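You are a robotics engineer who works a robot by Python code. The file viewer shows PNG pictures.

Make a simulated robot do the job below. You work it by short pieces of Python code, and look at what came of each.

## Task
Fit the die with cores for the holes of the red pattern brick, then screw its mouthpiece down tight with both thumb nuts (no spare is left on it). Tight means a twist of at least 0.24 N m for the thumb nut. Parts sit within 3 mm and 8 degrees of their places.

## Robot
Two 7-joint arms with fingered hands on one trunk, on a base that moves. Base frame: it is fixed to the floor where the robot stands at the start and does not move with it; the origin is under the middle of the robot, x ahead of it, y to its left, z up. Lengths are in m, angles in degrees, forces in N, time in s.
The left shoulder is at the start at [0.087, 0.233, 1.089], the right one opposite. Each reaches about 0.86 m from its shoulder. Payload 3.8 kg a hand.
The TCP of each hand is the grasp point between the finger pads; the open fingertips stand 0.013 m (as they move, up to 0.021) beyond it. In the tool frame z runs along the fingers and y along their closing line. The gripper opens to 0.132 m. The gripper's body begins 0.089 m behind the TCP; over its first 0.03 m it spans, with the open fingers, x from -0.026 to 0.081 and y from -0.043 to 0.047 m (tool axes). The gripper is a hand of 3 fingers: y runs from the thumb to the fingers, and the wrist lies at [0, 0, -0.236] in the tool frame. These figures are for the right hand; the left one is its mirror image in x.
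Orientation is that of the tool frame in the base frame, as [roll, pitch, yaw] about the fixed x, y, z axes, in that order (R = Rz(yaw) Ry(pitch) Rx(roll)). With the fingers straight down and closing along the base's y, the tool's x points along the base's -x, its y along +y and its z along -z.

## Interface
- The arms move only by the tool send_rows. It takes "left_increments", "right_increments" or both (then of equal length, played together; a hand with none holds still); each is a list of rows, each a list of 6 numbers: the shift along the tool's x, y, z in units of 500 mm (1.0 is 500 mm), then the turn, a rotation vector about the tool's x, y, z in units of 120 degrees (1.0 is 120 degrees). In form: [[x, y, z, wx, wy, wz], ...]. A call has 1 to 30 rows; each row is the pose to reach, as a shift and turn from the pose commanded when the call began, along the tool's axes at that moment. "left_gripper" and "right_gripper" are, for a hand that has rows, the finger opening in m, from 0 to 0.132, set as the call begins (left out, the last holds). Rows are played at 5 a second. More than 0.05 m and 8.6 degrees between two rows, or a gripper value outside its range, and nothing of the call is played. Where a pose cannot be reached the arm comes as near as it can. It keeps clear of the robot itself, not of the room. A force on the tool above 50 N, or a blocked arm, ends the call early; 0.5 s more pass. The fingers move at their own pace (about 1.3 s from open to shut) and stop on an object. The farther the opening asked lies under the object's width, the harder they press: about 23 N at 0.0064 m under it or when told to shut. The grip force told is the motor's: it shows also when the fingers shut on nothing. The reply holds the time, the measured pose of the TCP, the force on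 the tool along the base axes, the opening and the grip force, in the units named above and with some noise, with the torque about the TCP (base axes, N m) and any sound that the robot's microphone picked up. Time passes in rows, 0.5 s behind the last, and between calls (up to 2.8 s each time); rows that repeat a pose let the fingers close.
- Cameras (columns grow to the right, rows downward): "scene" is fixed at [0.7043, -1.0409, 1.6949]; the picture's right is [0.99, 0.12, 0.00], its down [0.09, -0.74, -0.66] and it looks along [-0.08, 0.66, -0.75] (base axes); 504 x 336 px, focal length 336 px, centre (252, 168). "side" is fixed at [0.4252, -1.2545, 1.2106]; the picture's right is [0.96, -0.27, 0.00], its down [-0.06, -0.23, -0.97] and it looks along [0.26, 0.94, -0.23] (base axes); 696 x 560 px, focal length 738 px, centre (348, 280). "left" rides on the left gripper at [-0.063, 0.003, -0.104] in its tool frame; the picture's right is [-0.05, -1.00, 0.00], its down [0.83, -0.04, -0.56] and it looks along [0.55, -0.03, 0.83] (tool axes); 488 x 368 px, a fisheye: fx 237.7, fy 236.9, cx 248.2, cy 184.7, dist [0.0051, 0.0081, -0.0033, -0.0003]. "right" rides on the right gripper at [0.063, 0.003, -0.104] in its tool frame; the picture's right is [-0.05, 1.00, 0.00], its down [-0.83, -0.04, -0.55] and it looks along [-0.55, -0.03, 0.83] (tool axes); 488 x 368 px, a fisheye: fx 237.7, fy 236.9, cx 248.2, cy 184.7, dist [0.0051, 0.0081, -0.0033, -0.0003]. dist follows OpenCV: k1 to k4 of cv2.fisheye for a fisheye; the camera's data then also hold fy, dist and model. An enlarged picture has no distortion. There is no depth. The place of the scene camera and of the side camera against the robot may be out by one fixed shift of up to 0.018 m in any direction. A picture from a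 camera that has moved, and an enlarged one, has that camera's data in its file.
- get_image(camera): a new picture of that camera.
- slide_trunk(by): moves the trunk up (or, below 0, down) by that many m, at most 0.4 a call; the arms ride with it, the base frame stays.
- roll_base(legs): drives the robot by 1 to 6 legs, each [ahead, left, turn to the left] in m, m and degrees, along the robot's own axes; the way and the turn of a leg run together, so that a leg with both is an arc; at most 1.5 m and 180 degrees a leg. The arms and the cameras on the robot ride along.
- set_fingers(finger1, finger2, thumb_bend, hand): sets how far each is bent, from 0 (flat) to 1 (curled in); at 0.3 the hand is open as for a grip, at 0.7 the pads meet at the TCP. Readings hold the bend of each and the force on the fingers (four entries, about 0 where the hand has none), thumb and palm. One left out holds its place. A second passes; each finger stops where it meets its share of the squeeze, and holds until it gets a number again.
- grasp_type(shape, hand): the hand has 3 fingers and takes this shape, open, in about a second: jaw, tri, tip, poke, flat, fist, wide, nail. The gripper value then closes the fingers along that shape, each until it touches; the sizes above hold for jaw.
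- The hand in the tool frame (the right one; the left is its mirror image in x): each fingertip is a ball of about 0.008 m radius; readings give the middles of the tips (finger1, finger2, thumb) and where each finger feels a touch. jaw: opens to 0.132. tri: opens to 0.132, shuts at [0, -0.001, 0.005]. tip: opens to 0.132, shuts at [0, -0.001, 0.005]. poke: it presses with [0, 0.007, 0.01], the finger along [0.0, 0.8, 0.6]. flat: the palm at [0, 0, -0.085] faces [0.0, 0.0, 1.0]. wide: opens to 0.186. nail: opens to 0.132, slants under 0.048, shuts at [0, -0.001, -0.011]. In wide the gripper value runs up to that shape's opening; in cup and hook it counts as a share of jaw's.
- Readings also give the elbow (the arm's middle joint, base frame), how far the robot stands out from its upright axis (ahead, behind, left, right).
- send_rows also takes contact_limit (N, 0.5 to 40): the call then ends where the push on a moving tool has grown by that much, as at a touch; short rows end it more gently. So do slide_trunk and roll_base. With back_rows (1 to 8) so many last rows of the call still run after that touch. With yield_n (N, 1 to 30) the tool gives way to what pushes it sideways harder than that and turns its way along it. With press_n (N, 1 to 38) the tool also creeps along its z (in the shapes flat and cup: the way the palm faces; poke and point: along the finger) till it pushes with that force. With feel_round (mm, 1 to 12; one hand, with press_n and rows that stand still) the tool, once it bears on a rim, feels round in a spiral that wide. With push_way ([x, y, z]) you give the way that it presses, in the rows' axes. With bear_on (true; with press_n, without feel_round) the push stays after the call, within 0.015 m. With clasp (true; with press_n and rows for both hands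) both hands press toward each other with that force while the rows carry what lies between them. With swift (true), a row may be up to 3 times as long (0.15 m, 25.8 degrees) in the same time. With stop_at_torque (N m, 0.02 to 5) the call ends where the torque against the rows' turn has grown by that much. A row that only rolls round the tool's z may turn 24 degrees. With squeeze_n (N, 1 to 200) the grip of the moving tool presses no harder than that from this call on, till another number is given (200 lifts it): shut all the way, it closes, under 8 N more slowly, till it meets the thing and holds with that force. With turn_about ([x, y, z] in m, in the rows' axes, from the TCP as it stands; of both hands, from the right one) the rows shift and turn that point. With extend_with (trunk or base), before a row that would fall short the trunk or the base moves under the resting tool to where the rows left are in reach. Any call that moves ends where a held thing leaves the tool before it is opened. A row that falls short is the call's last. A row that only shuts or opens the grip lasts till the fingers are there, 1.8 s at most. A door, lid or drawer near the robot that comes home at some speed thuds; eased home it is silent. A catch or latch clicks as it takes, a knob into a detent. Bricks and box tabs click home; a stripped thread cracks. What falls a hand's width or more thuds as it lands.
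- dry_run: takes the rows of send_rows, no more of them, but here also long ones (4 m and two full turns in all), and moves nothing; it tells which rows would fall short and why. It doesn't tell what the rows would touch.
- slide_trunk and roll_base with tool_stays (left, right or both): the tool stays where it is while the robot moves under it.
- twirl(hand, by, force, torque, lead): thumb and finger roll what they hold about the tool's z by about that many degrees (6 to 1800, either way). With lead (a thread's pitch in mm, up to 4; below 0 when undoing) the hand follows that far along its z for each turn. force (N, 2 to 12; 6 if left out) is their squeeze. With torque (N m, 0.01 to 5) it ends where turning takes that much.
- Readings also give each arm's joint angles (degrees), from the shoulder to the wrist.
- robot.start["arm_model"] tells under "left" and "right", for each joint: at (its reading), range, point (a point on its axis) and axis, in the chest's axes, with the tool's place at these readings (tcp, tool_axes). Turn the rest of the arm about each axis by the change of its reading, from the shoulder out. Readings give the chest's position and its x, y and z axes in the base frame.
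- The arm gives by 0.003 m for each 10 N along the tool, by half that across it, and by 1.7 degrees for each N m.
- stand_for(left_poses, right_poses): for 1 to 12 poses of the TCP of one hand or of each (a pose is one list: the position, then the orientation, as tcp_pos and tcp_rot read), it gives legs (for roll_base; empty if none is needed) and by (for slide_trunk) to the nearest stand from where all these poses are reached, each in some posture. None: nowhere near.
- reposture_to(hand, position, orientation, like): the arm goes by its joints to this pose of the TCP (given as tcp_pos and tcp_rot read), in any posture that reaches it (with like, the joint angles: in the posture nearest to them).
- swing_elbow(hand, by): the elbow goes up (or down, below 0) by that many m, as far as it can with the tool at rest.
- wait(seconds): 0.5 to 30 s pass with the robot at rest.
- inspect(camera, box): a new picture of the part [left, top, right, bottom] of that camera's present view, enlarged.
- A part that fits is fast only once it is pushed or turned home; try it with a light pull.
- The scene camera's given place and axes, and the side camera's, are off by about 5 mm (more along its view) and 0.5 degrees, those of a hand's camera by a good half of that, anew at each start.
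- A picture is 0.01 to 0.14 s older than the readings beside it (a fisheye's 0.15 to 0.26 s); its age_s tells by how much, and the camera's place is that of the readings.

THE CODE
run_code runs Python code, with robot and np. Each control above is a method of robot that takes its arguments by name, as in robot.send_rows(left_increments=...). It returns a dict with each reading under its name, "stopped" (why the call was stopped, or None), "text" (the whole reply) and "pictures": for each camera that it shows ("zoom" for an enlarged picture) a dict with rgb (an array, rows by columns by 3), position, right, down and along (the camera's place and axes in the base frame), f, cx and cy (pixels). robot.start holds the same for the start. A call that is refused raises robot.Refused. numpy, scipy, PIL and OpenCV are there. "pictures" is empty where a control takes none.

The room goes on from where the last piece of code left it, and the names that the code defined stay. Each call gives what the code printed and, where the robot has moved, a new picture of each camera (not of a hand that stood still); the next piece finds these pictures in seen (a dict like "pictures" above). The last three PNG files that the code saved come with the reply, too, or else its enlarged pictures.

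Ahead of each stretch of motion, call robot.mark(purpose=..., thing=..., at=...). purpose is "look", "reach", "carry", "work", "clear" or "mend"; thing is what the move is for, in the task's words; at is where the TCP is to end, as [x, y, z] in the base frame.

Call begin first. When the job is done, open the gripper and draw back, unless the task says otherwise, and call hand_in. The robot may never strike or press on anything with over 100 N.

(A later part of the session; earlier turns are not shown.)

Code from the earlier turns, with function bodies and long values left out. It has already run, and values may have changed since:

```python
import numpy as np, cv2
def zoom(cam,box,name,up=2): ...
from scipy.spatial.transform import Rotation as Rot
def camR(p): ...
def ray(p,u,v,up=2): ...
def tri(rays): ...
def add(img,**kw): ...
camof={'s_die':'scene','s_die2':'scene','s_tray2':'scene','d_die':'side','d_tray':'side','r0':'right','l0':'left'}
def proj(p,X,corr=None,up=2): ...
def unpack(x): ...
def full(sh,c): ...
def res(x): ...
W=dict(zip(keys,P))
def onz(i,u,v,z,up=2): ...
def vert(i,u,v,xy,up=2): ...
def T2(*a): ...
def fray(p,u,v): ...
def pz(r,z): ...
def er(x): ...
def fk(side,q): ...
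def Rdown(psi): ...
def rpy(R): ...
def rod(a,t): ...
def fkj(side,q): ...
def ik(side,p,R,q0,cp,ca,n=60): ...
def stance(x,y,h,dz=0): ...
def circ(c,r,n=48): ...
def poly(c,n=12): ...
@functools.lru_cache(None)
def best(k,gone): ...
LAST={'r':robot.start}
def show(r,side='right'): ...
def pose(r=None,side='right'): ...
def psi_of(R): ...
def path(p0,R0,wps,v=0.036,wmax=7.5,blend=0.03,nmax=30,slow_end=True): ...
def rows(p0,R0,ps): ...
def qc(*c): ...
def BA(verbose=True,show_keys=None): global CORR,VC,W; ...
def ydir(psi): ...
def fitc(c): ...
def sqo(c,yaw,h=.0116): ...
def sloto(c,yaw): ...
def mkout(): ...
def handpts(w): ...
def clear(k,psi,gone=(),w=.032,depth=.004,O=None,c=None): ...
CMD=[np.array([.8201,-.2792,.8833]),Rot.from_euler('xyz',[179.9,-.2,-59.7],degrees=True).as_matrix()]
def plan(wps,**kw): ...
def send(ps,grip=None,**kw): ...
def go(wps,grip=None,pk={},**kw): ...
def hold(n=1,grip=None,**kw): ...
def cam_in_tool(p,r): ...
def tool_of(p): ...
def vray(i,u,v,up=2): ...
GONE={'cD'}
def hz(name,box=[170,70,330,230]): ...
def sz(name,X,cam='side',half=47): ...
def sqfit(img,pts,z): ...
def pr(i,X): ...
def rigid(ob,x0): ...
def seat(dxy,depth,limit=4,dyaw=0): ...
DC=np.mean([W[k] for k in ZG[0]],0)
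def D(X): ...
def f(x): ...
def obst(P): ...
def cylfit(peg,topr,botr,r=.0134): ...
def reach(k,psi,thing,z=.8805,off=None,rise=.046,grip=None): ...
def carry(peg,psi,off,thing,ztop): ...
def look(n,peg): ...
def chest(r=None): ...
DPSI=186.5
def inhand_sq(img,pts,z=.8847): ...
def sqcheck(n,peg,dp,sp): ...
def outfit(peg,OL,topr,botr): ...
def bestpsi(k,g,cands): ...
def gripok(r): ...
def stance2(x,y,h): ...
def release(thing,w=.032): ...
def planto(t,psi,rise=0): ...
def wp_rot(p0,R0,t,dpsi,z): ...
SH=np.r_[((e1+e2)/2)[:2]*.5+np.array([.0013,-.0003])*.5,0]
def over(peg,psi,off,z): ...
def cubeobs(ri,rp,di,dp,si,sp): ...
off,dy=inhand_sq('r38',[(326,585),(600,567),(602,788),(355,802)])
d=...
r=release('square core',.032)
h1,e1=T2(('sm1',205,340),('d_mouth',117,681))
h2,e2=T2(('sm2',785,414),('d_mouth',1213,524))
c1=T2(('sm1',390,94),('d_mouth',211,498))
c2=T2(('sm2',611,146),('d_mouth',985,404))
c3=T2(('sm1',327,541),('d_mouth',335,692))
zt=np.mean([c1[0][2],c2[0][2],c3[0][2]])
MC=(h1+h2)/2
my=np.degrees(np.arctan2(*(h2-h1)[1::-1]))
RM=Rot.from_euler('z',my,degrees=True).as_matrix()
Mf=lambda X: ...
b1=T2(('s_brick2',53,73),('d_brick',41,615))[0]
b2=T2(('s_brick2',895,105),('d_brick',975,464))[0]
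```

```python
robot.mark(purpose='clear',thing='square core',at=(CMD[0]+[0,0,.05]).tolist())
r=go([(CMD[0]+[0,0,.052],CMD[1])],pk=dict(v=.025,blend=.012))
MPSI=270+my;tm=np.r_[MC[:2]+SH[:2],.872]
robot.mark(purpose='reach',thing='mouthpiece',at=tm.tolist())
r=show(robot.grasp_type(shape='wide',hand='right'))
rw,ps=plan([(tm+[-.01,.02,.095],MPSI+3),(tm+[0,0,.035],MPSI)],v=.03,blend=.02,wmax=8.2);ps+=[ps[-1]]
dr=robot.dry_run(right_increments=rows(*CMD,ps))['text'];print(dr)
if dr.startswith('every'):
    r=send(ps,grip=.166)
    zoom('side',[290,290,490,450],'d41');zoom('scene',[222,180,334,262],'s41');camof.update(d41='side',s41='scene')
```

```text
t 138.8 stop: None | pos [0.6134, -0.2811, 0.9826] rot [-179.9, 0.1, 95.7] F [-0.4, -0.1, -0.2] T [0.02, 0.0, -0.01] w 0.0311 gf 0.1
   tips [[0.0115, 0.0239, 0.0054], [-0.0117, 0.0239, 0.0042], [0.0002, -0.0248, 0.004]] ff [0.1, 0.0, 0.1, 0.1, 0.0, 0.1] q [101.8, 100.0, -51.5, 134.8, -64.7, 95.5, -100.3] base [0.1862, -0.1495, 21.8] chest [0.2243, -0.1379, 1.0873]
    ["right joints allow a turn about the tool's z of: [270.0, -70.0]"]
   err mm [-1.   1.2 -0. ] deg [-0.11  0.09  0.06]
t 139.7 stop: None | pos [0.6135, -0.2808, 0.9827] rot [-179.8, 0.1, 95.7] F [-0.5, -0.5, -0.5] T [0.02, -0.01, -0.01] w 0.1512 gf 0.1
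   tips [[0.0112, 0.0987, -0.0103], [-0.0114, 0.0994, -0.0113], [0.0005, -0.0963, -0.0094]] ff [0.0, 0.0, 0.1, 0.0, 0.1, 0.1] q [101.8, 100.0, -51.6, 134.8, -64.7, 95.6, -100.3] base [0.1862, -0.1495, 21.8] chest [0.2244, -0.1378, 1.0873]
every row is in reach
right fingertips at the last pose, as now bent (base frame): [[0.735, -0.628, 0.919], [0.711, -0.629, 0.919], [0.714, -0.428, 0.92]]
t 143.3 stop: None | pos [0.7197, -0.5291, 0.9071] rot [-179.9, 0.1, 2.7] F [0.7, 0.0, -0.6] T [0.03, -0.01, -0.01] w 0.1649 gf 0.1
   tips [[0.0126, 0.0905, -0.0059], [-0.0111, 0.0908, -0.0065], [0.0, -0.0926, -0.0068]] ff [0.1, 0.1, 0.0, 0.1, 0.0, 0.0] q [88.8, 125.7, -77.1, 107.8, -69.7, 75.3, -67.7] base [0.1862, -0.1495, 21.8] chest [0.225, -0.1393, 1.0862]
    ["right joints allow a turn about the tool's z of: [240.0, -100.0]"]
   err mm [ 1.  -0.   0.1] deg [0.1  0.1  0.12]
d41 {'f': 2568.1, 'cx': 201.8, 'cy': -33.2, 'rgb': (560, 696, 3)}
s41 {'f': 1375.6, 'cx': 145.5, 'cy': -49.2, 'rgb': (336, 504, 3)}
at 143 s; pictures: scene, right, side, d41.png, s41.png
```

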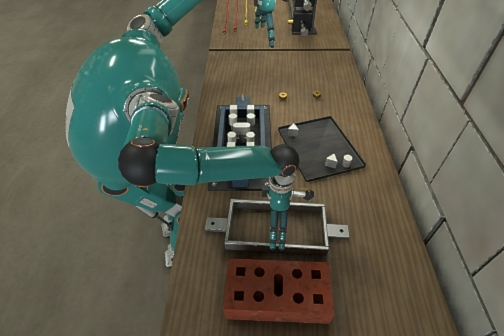

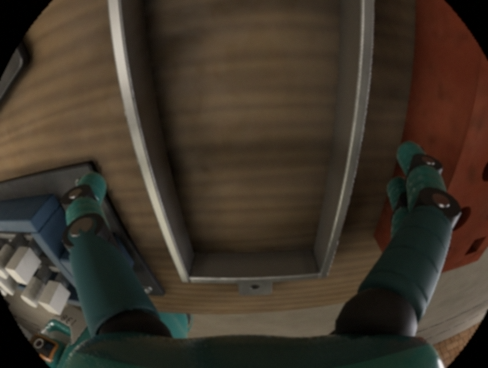

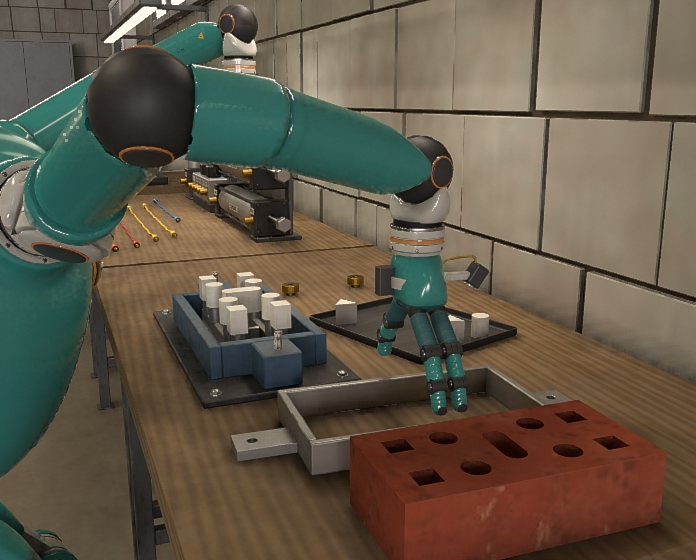

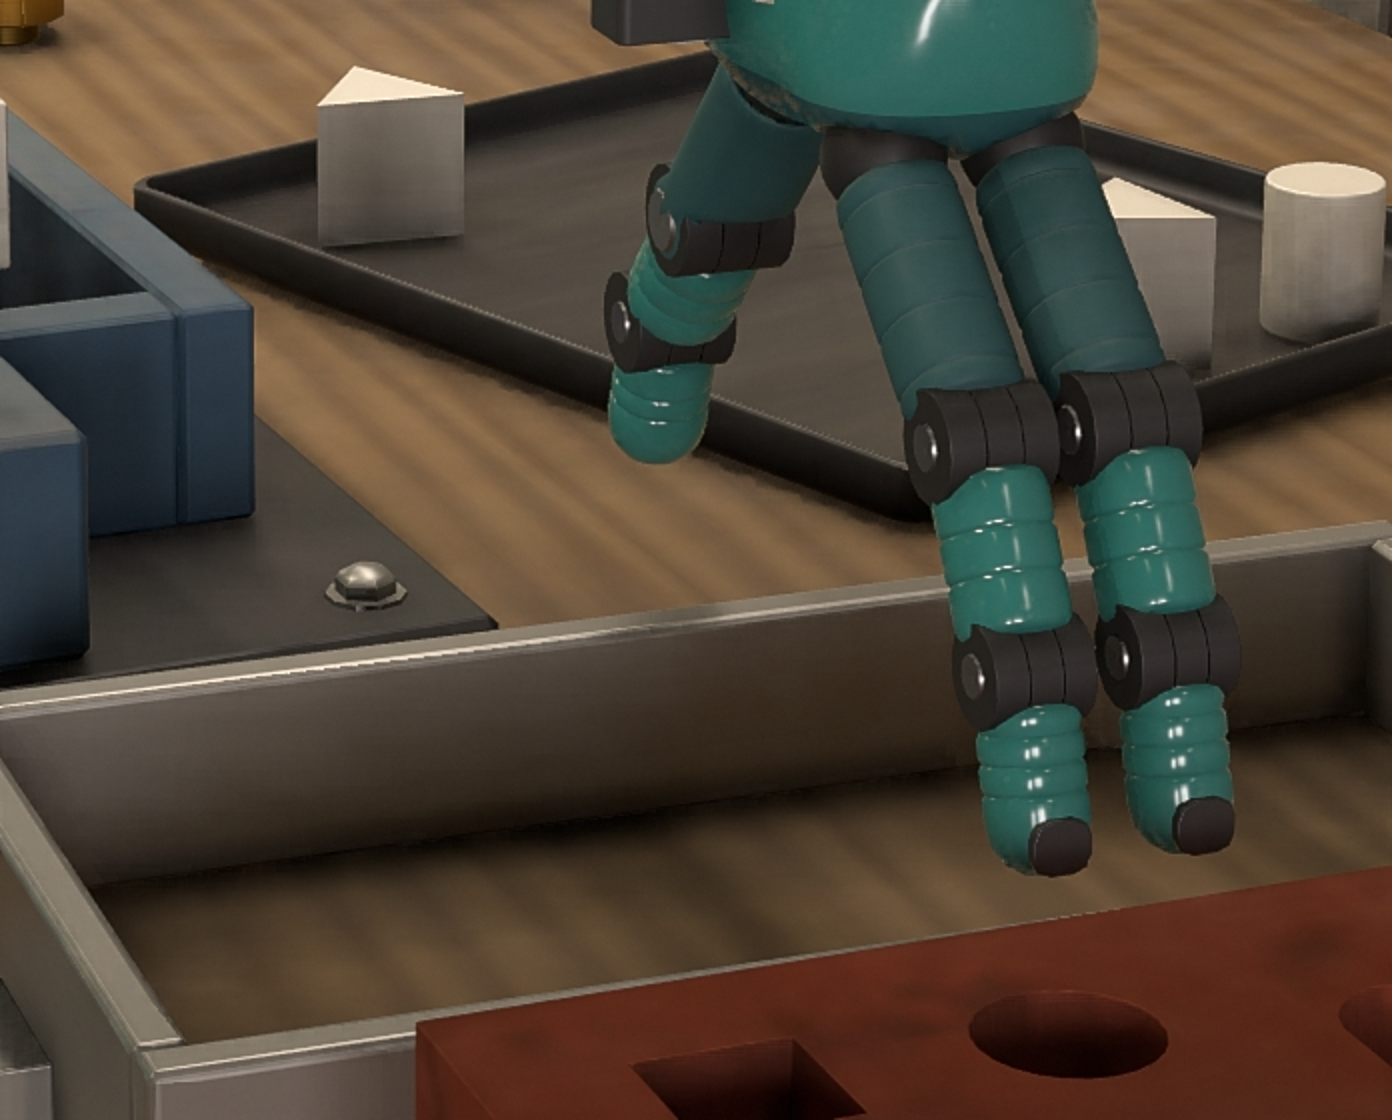

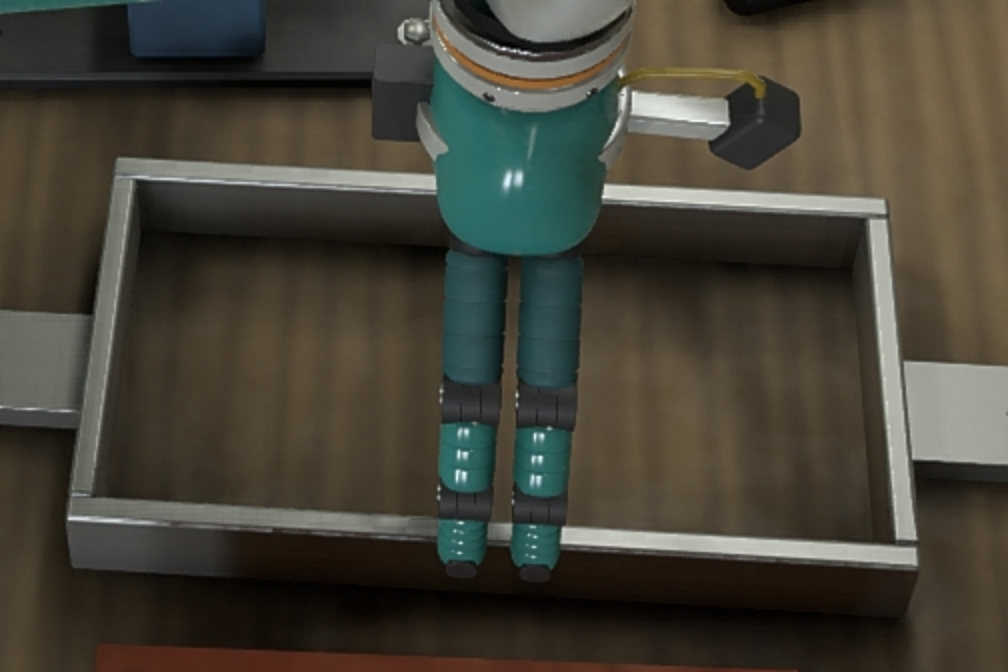

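```python
X=onz('s41',498,552,.9071+.006-.0025);print('finger mid in mouthpiece frame',Mf(X))
dx=float(np.clip(-Mf(X)[0],-.002,.002))
tm=np.r_[(CMD[0]+RM@[dx,0,0])[:2],.868]
robot.mark(purpose='reach',thing='mouthpiece',at=tm.tolist())
r=send([(tm+[0,0,d],Rdown(MPSI)) for d in(.03,.016,.005,0)])
r=hold(2,grip=.138)
zoom('side',[290,290,490,450],'d42');hz('r42',[60,60,440,330]);camof['d42']='side'
```

```text
finger mid in mouthpiece frame [ 0.0015 -0.0934  0.0531]
t 144.5 stop: None | pos [0.7167, -0.5284, 0.8684] rot [-179.9, 0.1, 2.7] F [0.3, 0.4, -0.1] T [0.02, 0.01, -0.01] w 0.1649 gf 0.1
   tips [[0.0126, 0.0905, -0.0059], [-0.0111, 0.0908, -0.0065], [0.0, -0.0926, -0.0068]] ff [0.0, 0.0, 0.0, 0.0, 0.0, 0.0] q [85.7, 124.0, -80.7, 109.1, -71.5, 68.2, -66.9] base [0.1862, -0.1495, 21.8] chest [0.225, -0.1392, 1.0862]
    ["right joints allow a turn about the tool's z of: [240.0, -100.0]"]
   err mm [-0.5  0.7  0.4] deg [0.1  0.1  0.12]
t 145.8 stop: None | pos [0.7167, -0.5285, 0.8689] rot [-179.6, 0.0, 2.8] F [0.2, -1.2, 1.7] T [0.15, 0.02, 0.0] w 0.1548 gf 10.4
   tips [[0.0114, 0.084, -0.0013], [-0.0126, 0.0845, -0.0008], [0.0, -0.0834, -0.0009]] ff [4.1, 3.5, 0.0, 0.1, 7.5, 0.0] q [85.7, 124.1, -80.7, 109.0, -71.2, 68.2, -67.2] base [0.1862, -0.1495, 21.8] chest [0.2249, -0.1393, 1.0862]
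    ["right joints allow a turn about the tool's z of: [240.0, -100.0]"]
   err mm [-0.5  0.6  0.9] deg [0.4  0.02 0.22]
d42 {'f': 2568.1, 'cx': 201.8, 'cy': -33.2, 'rgb': (560, 696, 3)}
r42 {'f': 198.3, 'cx': 239.9, 'cy': 226.2, 'rgb': (488, 488, 3)}
at 146 s; pictures: scene, right, side, d42.png, r42.png
```

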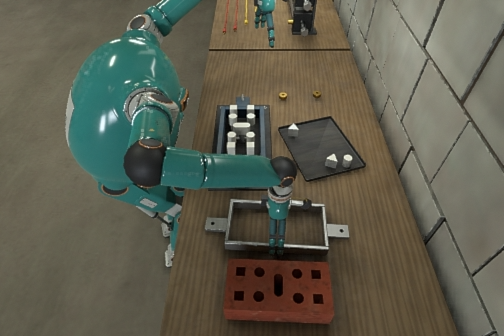

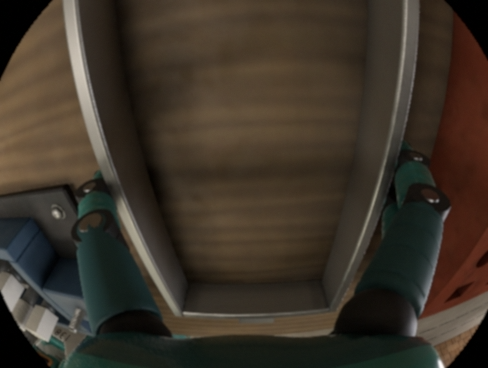

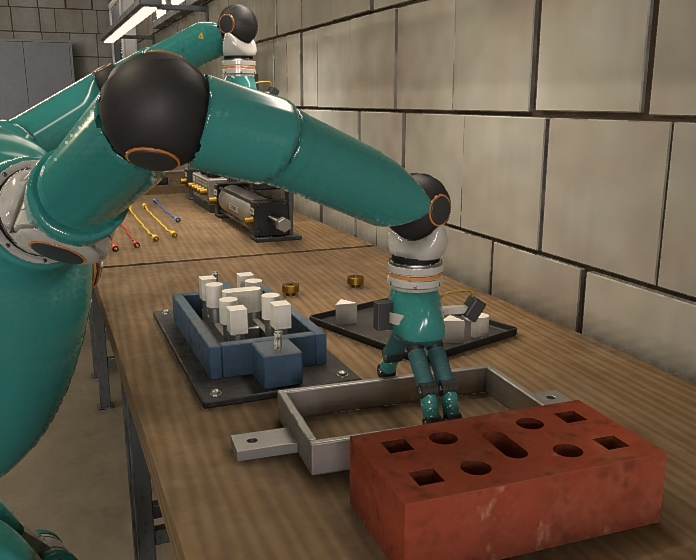

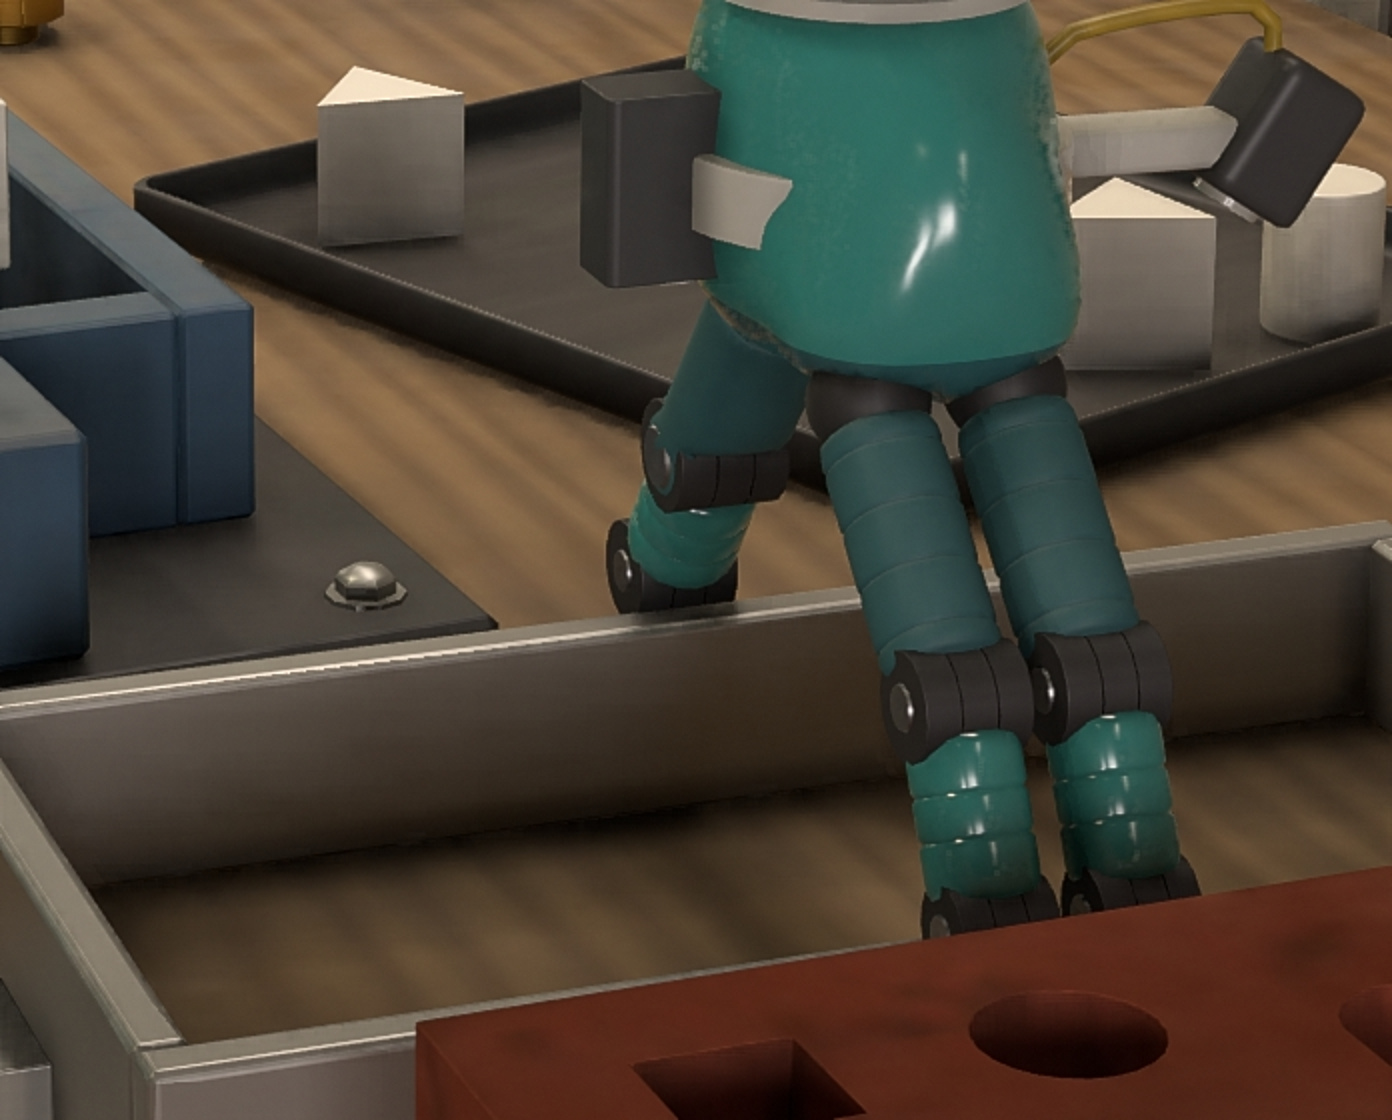

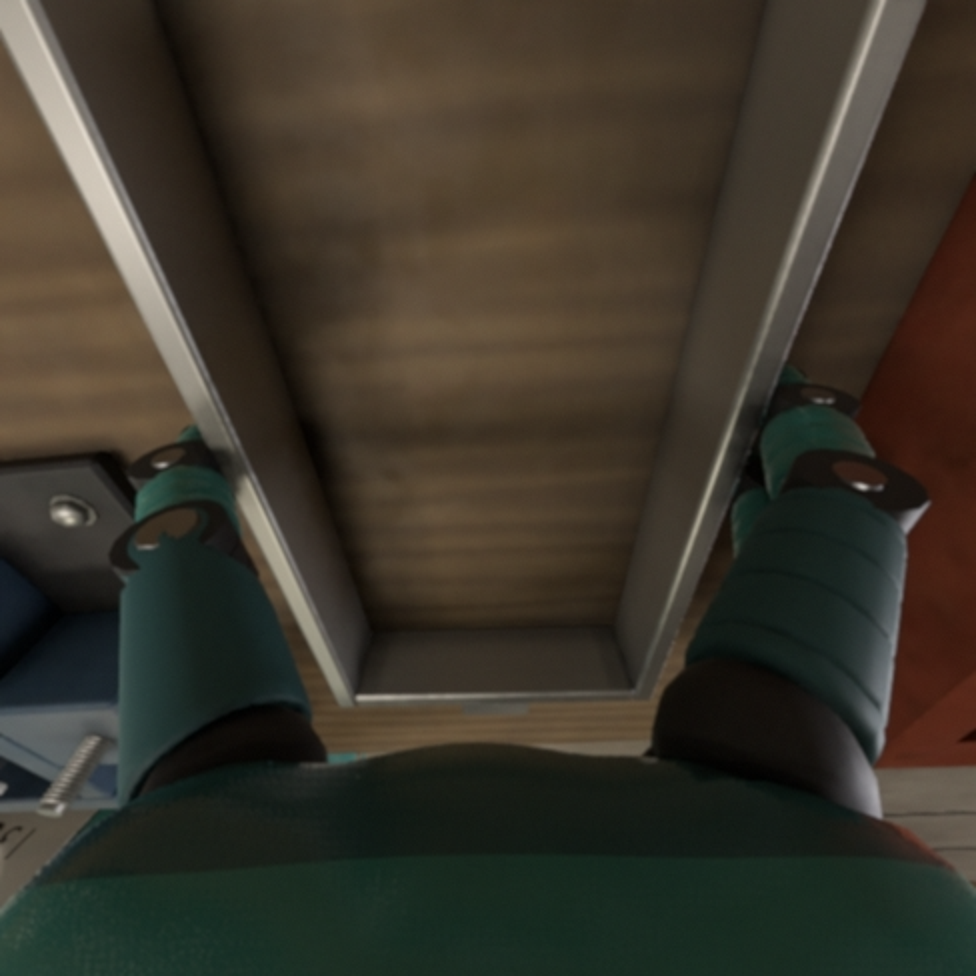

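```python
print('\n'.join(l for l in LAST['r']['text'].split('\n') if l.startswith('right')))
r=hold(3,grip=.10)
print('\n'.join(l for l in r['text'].split('\n') if l.startswith('right')))
```

```text
right_tcp_pos: [0.7167, -0.5285, 0.8689]
right_tcp_rot: [-179.6, 0.0, 2.8]
right_wrist_force: [0.2, -1.2, 1.7]
right_mean force: [0.09, -0.49, 1.49]
right_ft_torque: [0.15, 0.02, 0.0]
right_width: 0.1548
right_grasp_force: 10.4
right_shape: wide
right_bend: [0.21, 0.21, 0.19]
right_finger forces: [4.1, 3.5, 0.0, 0.1, 7.5, 0.0]
right_fingertips: [[0.0114, 0.084, -0.0013], [-0.0126, 0.0845, -0.0008], [0.0, -0.0834, -0.0009]]
right_touch: [[0.0121, 0.0745, -0.0172], [-0.0124, 0.0752, -0.0168], [0.0001, -0.0736, -0.0164]]
right_joint angles: [85.7, 124.1, -80.7, 109.0, -71.2, 68.2, -67.2]
right_elbow: [0.4546, -0.6266, 1.2061]
right joints allow a turn about the tool's z of: [240.0, -100.0]
t 146.9 stop: None | pos [0.7174, -0.5281, 0.8682] rot [-179.6, 0.0, 2.8] F [-0.7, -0.1, 2.3] T [0.09, 0.0, -0.04] w 0.1549 gf 17.4
   tips [[0.0124, 0.0832, -0.001], [-0.0124, 0.0833, -0.0008], [-0.0006, -0.0804, 0.0005]] ff [8.2, 8.6, 0.1, 0.0, 16.8, 0.1] q [85.8, 124.1, -80.7, 109.0, -71.2, 68.2, -67.1] base [0.1862, -0.1495, 21.8] chest [0.2249, -0.1392, 1.0862]
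    ["right joints allow a turn about the tool's z of: [240.0, -100.0]"]
   err mm [0.2 1.  0.2] deg [0.4  0.02 0.22]
right_tcp_pos: [0.7174, -0.5281, 0.8682]
right_tcp_rot: [-179.6, 0.0, 2.8]
right_wrist_force: [-0.7, -0.1, 2.3]
right_mean force: [0.02, -0.56, 2.51]
right_ft_torque: [0.09, 0.0, -0.04]
right_width: 0.1549
right_grasp_force: 17.4
right_shape: wide
right_bend: [0.22, 0.22, 0.21]
right_finger forces: [8.2, 8.6, 0.1, 0.0, 16.8, 0.1]
right_fingertips: [[0.0124, 0.0832, -0.001], [-0.0124, 0.0833, -0.0008], [-0.0006, -0.0804, 0.0005]]
right_touch: [[0.0118, 0.0748, -0.0165], [-0.0121, 0.0751, -0.0174], [0.0, -0.0734, -0.0166]]
right_joint angles: [85.8, 124.1, -80.7, 109.0, -71.2, 68.2, -67.1]
right_elbow: [0.4522, -0.6244, 1.2082]
right joints allow a turn about the tool's z of: [240.0, -100.0]
at 147 s; pictures: scene, side
```

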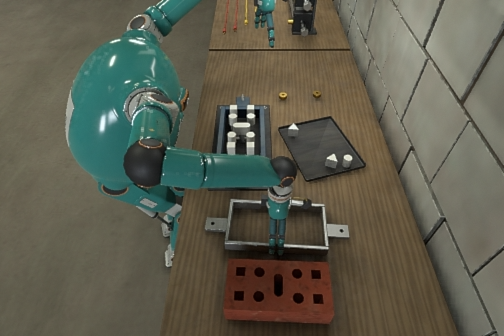

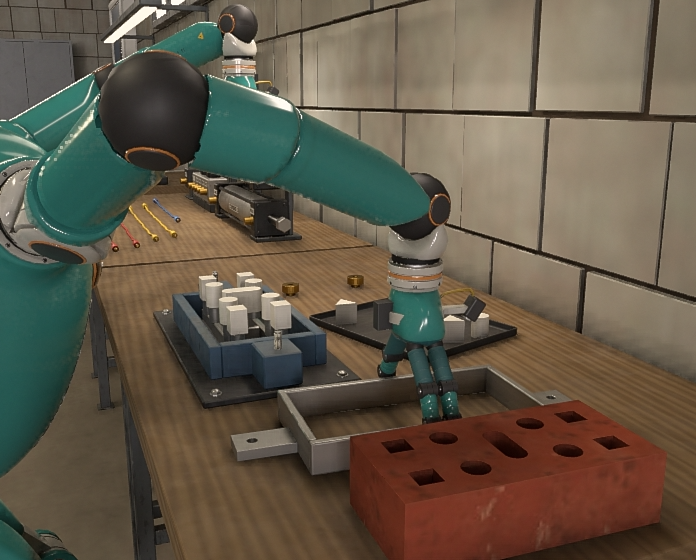

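```python
TGRIP=CMD[0].copy();PGRIP=pose()
robot.mark(purpose='carry',thing='mouthpiece',at=[DC[0],DC[1],.922])
r=send([(CMD[0]+[0,0,d],CMD[1]) for d in(.003,.008,.015,.021,.024)])
print(r['right_touch'])
zoom('side',[220,320,600,490],'d43');camof['d43']='side'
```

```text
t 148.4 stop: None | pos [0.7183, -0.5258, 0.898] rot [-179.8, -0.5, 2.8] F [-1.0, 2.5, 9.0] T [0.0, 0.03, 0.03] w 0.13 gf 21.1
   tips [[0.0117, 0.0689, 0.0055], [-0.0128, 0.0689, 0.0048], [-0.0004, -0.0663, 0.0064]] ff [2.1, 2.4, 0.0, 0.0, 6.6, 0.0] q [86.8, 125.6, -77.3, 108.6, -69.9, 72.4, -67.4] base [0.1861, -0.1494, 21.9] chest [0.2243, -0.1378, 1.0872]
    ["right joints allow a turn about the tool's z of: [240.0, -100.0]"]
   err mm [1.1 3.3 6. ] deg [ 0.22 -0.49  0.22]
[[0.0093, 0.0731, 0.0125], [-0.0144, 0.0728, 0.0123], [0.0005, -0.0669, 0.0141]]
d43 {'f': 1351.6, 'cx': 234.4, 'cy': 51.1, 'rgb': (560, 696, 3)}
at 148 s; pictures: scene, right, side, d43.png
```

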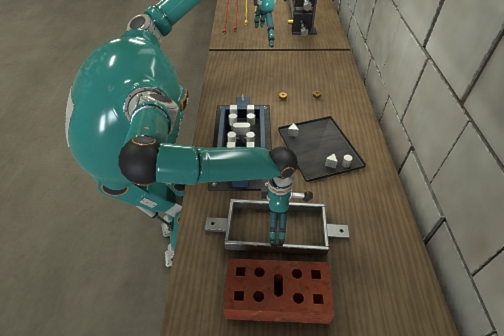

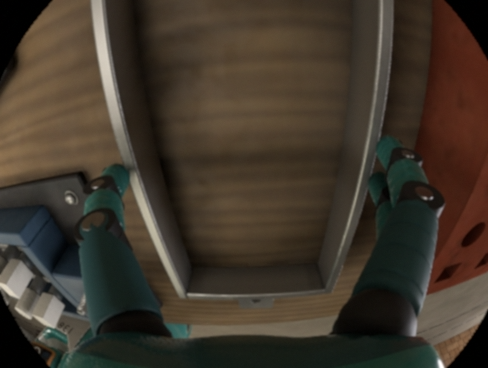

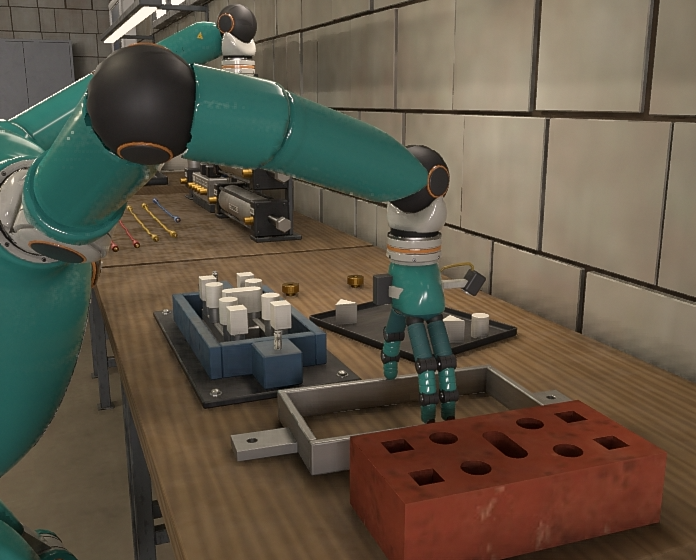

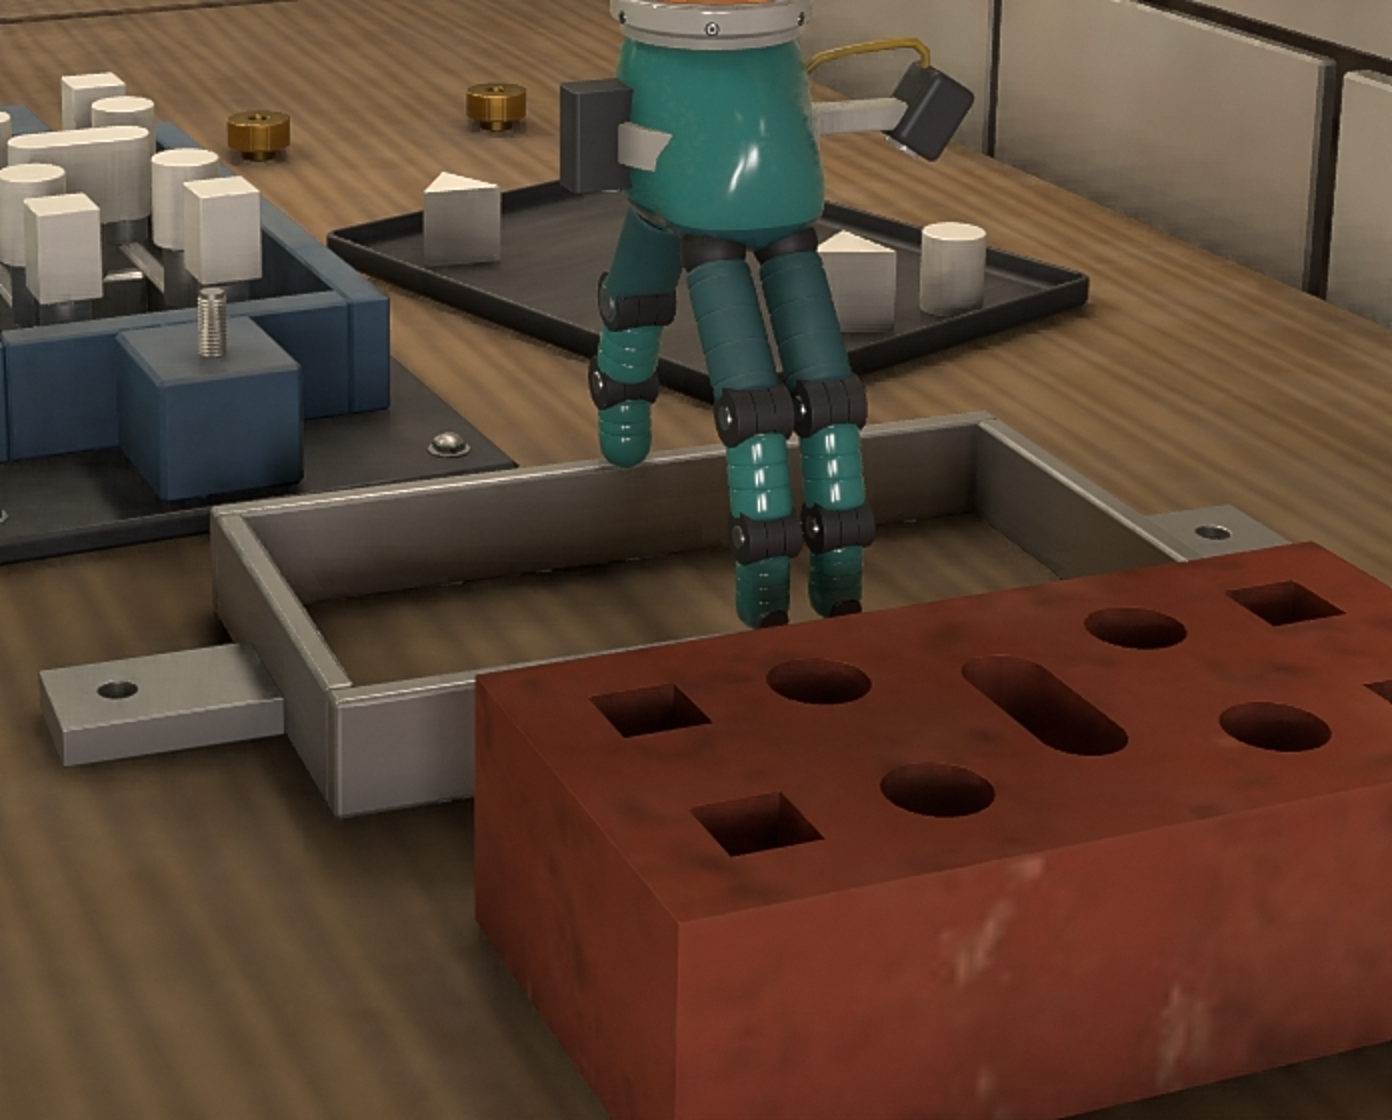

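```python
robot.mark(purpose='mend',thing='mouthpiece',at=[TGRIP[0],TGRIP[1],.8745])
r=hold(1,grip=.164)
tm=np.r_[TGRIP[:2],.8745]
if r['right_width']>.155:
    r=send([(tm+[0,0,d],Rdown(MPSI)) for d in(.009,.002,0)],contact_limit=6)
    if not r['stopped']:
        r=hold(8,grip=0.0);print(r['right_touch'],r['right_mean force'])
        r=show(robot.wait(seconds=.6));print(r['right_touch'],r['right_mean force'])
```

```text
t 150.2 stop: None | pos [0.7202, -0.527, 0.8958] rot [-179.8, -0.5, 2.8] F [-0.1, -0.2, -0.1] T [0.02, 0.02, 0.0] w 0.1604 gf 0.0
   tips [[0.0128, 0.0912, -0.0047], [-0.0118, 0.0901, -0.0047], [-0.0004, -0.0914, -0.0058]] ff [0.0, 0.0, 0.0, 0.0, 0.0, 0.0] q [86.8, 125.6, -77.2, 108.6, -70.0, 72.4, -67.4] base [0.1862, -0.1495, 21.8] chest [0.2245, -0.1392, 1.0864]
    ["right joints allow a turn about the tool's z of: [240.0, -100.0]"]
   err mm [3.  2.1 3.8] deg [ 0.22 -0.49  0.22]
t 151.4 stop: None | pos [0.7173, -0.5275, 0.8742] rot [-179.7, 0.0, 2.7] F [-0.6, 0.3, -0.2] T [0.01, -0.02, -0.03] w 0.1656 gf 0.1
   tips [[0.0128, 0.0912, -0.0047], [-0.0118, 0.0901, -0.0047], [0.0002, -0.0915, -0.0072]] ff [0.0, 0.0, 0.0, 0.1, 0.0, 0.0] q [85.0, 124.4, -79.2, 108.9, -70.8, 68.9, -67.2] base [0.1862, -0.1495, 21.8] chest [0.2245, -0.1391, 1.0864]
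    ["right joints allow a turn about the tool's z of: [240.0, -100.0]"]
   err mm [ 0.1  1.6 -0.3] deg [0.3  0.01 0.12]
t 154.6 stop: None | pos [0.7174, -0.5278, 0.8744] rot [-179.8, 0.0, 2.7] F [0.8, -0.4, 2.0] T [-0.03, -0.02, 0.0] w 0.1538 gf 22.6
   tips [[0.0125, 0.0868, -0.0031], [-0.0119, 0.0865, -0.0033], [0.0007, -0.0757, 0.0035]] ff [10.5, 10.8, 0.1, 0.0, 21.4, 0.0] q [85.0, 124.5, -79.1, 108.9, -70.8, 69.0, -67.2] base [0.1862, -0.1495, 21.8] chest [0.2244, -0.1391, 1.0864]
    ["right joints allow a turn about the tool's z of: [240.0, -100.0]"]
   err mm [ 0.2  1.3 -0.1] deg [0.2  0.01 0.12]
[[0.0124, 0.0798, -0.0102], [-0.0112, 0.0801, -0.0099], [-0.0003, -0.0683, -0.0089]] [0.07, -0.7, 1.0]
t 155.2 stop: None | pos [0.7174, -0.5278, 0.8744] rot [-179.8, 0.0, 2.7] F [0.0, -0.2, 1.2] T [0.0, 0.01, -0.02] w 0.1538 gf 23.0
   tips [[0.0125, 0.0868, -0.0031], [-0.0119, 0.0865, -0.0033], [0.0007, -0.0757, 0.0035]] ff [10.7, 10.9, 0.1, 0.0, 21.4, 0.0] q [85.0, 124.5, -79.1, 108.9, -70.8, 69.0, -67.2] base [0.1862, -0.1495, 21.8] chest [0.2244, -0.1391, 1.0864]
[[0.0122, 0.0797, -0.0097], [-0.0112, 0.08, -0.0095], [0.0001, -0.0676, -0.009]] [0.2, -0.4, 1.96]
at 155 s; pictures: scene, right, side
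```

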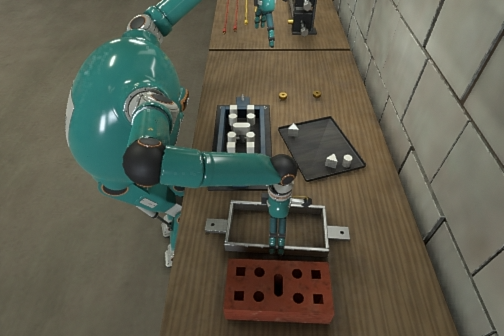

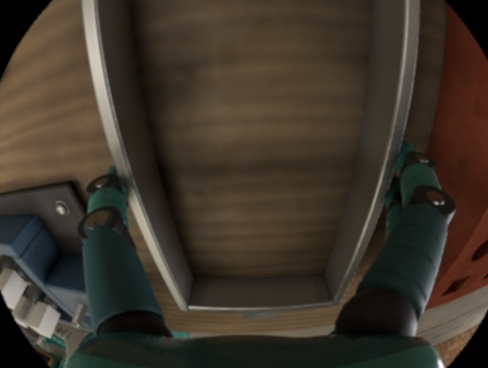

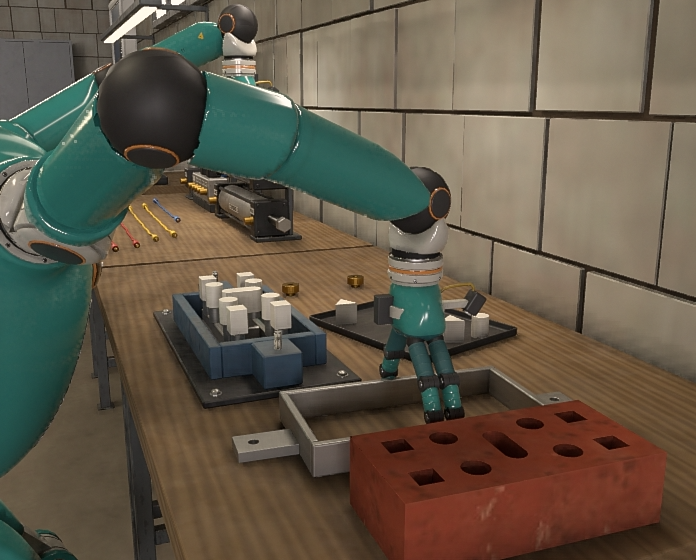

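```python
z0=CMD[0].copy();t0=np.array(r['right_touch'])[:,2].mean()
for d in(.003,.006,.009):
    r=send([(z0+[0,0,d],CMD[1])]*3);t1=np.array(r['right_touch'])[:,2].mean();print('  >>',r.get('right_mean force'),r['right_touch'],'slip',t1-t0)
    if t1-t0>.0028:break
zoom('side',[220,400,360,490],'d44');camof['d44']='side'
```

```text
t 155.9 stop: None | pos [0.7173, -0.5279, 0.8748] rot [-179.8, 0.0, 2.7] F [2.4, 0.0, -3.4] T [-0.05, -0.02, 0.03] w 0.1538 gf 23.0
   tips [[0.0125, 0.0868, -0.0031], [-0.0119, 0.0865, -0.0033], [0.0007, -0.0757, 0.0035]] ff [9.9, 10.7, 0.0, 0.1, 21.8, 0.1] q [85.0, 124.6, -79.0, 109.0, -70.7, 69.1, -67.2] base [0.1862, -0.1495, 21.8] chest [0.225, -0.1393, 1.0864]
    ["right joints allow a turn about the tool's z of: [240.0, -100.0]"]
   err mm [ 0.1  1.2 -2.7] deg [0.2  0.01 0.12]
  >> [2.66, 0.3, -3.98] [[0.0122, 0.0802, -0.0099], [-0.0103, 0.0798, -0.0095], [0.0004, -0.0684, -0.0093]] slip -0.00016666666666666566
t 156.6 stop: None | pos [0.7187, -0.5291, 0.8755] rot [-179.9, 0.2, 2.8] F [3.7, 0.7, -9.4] T [-0.04, 0.04, -0.02] w 0.1535 gf 23.3
   tips [[0.0125, 0.0868, -0.0031], [-0.0116, 0.0862, -0.0033], [0.0007, -0.0757, 0.0035]] ff [10.4, 11.0, 0.0, 0.1, 23.2, 0.1] q [85.0, 124.6, -78.9, 109.0, -70.7, 69.3, -67.1] base [0.1862, -0.1495, 21.8] chest [0.2257, -0.139, 1.0856]
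    ["right joints allow a turn about the tool's z of: [240.0, -100.0]"]
   err mm [ 1.5  0.  -5. ] deg [0.09 0.2  0.22]
  >> [3.24, 0.43, -10.23] [[0.0124, 0.0804, -0.0094], [-0.0107, 0.0795, -0.0088], [-0.0005, -0.0678, -0.0083]] slip 0.0005666666666666667
t 157.3 stop: None | pos [0.7174, -0.5288, 0.8766] rot [179.7, 0.3, 2.5] F [-1.9, 1.0, -17.7] T [-0.34, -0.04, 0.01] w 0.1525 gf 22.9
   tips [[0.0123, 0.0856, -0.0033], [-0.0116, 0.0862, -0.0033], [0.0007, -0.0757, 0.0035]] ff [10.2, 10.7, 0.0, 0.0, 24.1, 0.0] q [84.9, 124.6, -78.5, 109.1, -70.9, 69.8, -66.8] base [0.1861, -0.1495, 21.8] chest [0.2257, -0.1392, 1.0856]
    ["right joints allow a turn about the tool's z of: [240.0, -100.0]"]
   err mm [ 0.2  0.3 -6.9] deg [-0.31  0.29 -0.08]
  >> [0.55, 1.3, -17.82] [[0.0121, 0.08, -0.0087], [-0.011, 0.0782, -0.0086], [0.0007, -0.0683, -0.0074]] slip 0.0011666666666666665
d44 {'f': 3668.7, 'cx': 636.3, 'cy': -540.3, 'rgb': (560, 696, 3)}
at 157 s; pictures: scene, side, d44.png
```

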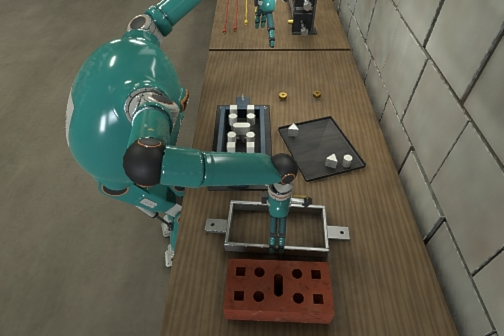

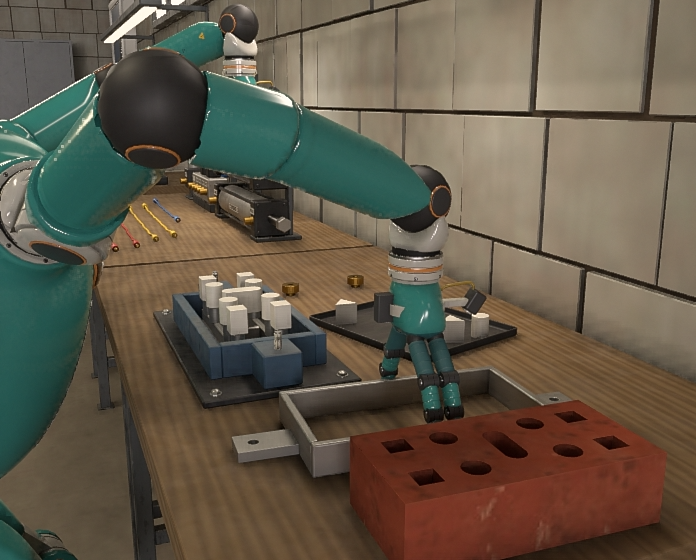

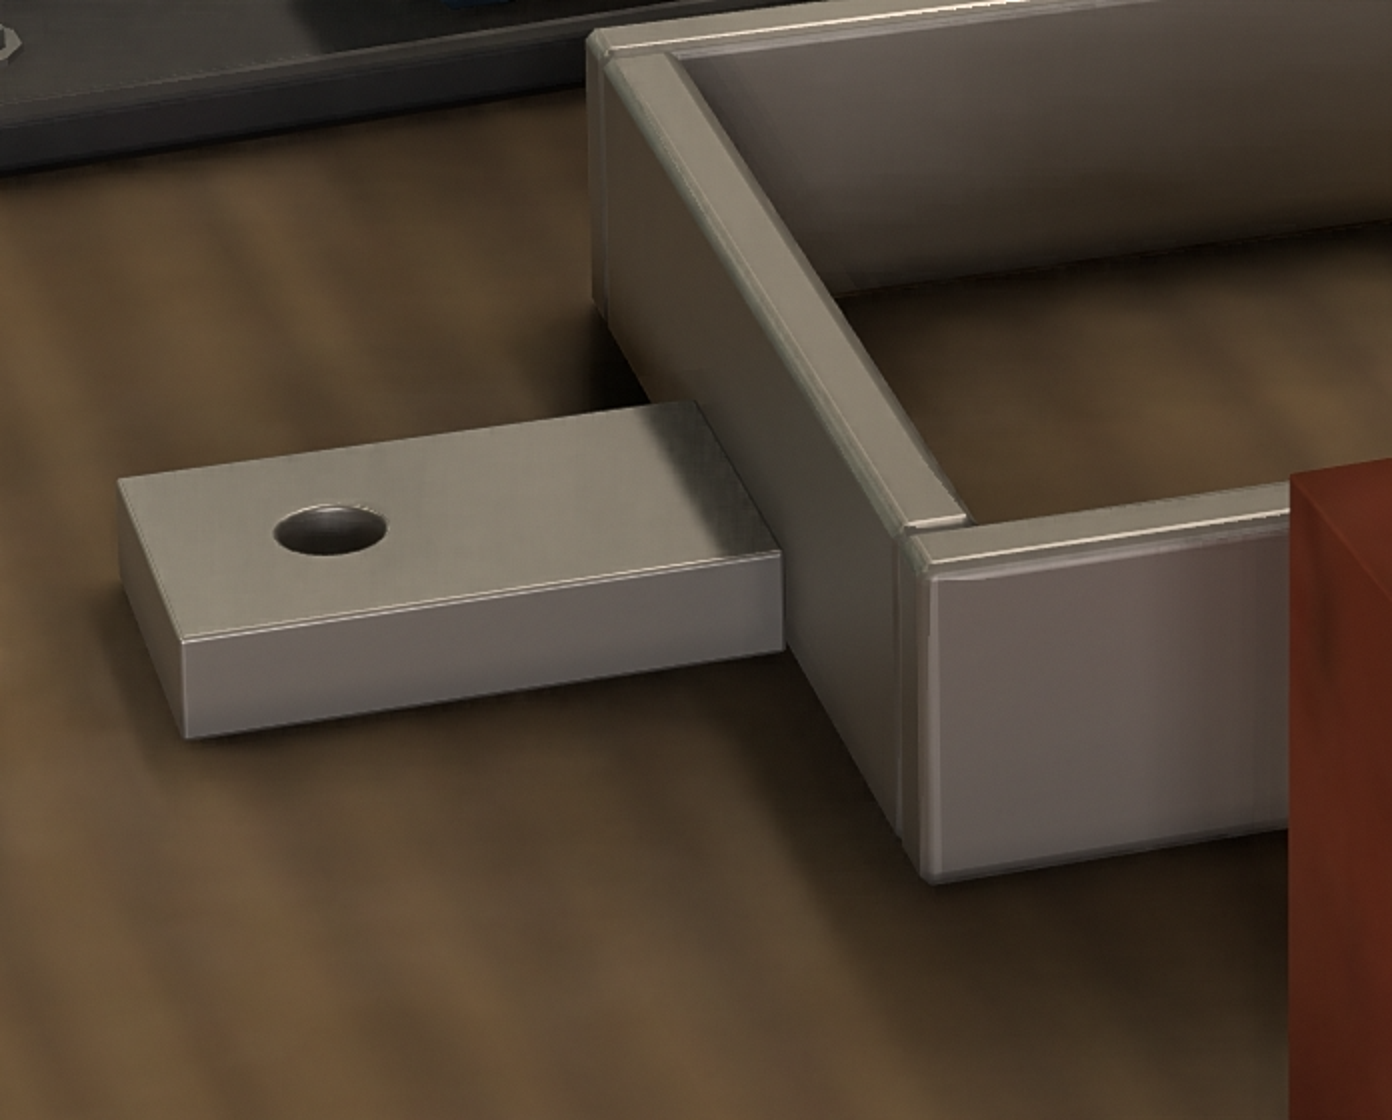

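```python
robot.mark(purpose='mend',thing='mouthpiece',at=z0.tolist())
r=send([(z0+[0,0,d],CMD[1]) for d in(.005,.001,0)])
r=hold(1,grip=.172)
if r['right_width']<.165:r=show(robot.wait(seconds=.5))
zoom('scene',[200,190,284,256],'sm3');zoom('scene',[272,190,356,256],'sm4');zoom('side',[220,350,600,490],'dm3');camof.update(sm3='scene',sm4='scene',dm3='side')
```

```text
t 158.1 stop: None | pos [0.7172, -0.5289, 0.8756] rot [179.6, -0.1, 2.7] F [-2.7, 1.5, 2.9] T [-0.4, 0.0, -0.02] w 0.1526 gf 22.6
   tips [[0.0123, 0.0856, -0.0033], [-0.0116, 0.0862, -0.0033], [0.0007, -0.0757, 0.0035]] ff [10.5, 10.9, 0.1, 0.0, 21.9, 0.1] q [84.6, 124.5, -78.5, 109.2, -71.3, 69.2, -66.6] base [0.1862, -0.1495, 21.8] chest [0.2252, -0.1369, 1.0859]
    ["right joints allow a turn about the tool's z of: [240.0, -100.0]"]
   err mm [0.  0.2 1.1] deg [-0.39 -0.12  0.12]
t 160.0 stop: None | pos [0.7172, -0.5289, 0.8757] rot [179.6, -0.1, 2.7] F [0.1, 0.1, 0.1] T [-0.02, -0.01, -0.03] w 0.1711 gf 0.0
   tips [[0.0123, 0.0939, -0.0081], [-0.0117, 0.0939, -0.0082], [-0.0002, -0.0951, -0.0089]] ff [0.1, 0.1, 0.1, 0.1, 0.0, 0.0] q [84.6, 124.6, -78.5, 109.3, -71.3, 69.2, -66.6] base [0.1862, -0.1495, 21.8] chest [0.2254, -0.137, 1.0857]
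    ["right joints allow a turn about the tool's z of: [240.0, -100.0]"]
   err mm [0.  0.2 1.2] deg [-0.39 -0.12  0.12]
sm3 {'f': 1709.1, 'cx': 302.9, 'cy': -112.0, 'rgb': (336, 504, 3)}
sm4 {'f': 1709.1, 'cx': -63.6, 'cy': -112.0, 'rgb': (336, 504, 3)}
dm3 {'f': 1351.6, 'cx': 234.4, 'cy': 47.2, 'rgb': (560, 696, 3)}
at 160 s; pictures: scene, right, side, sm3.png, sm4.png, dm3.png
```

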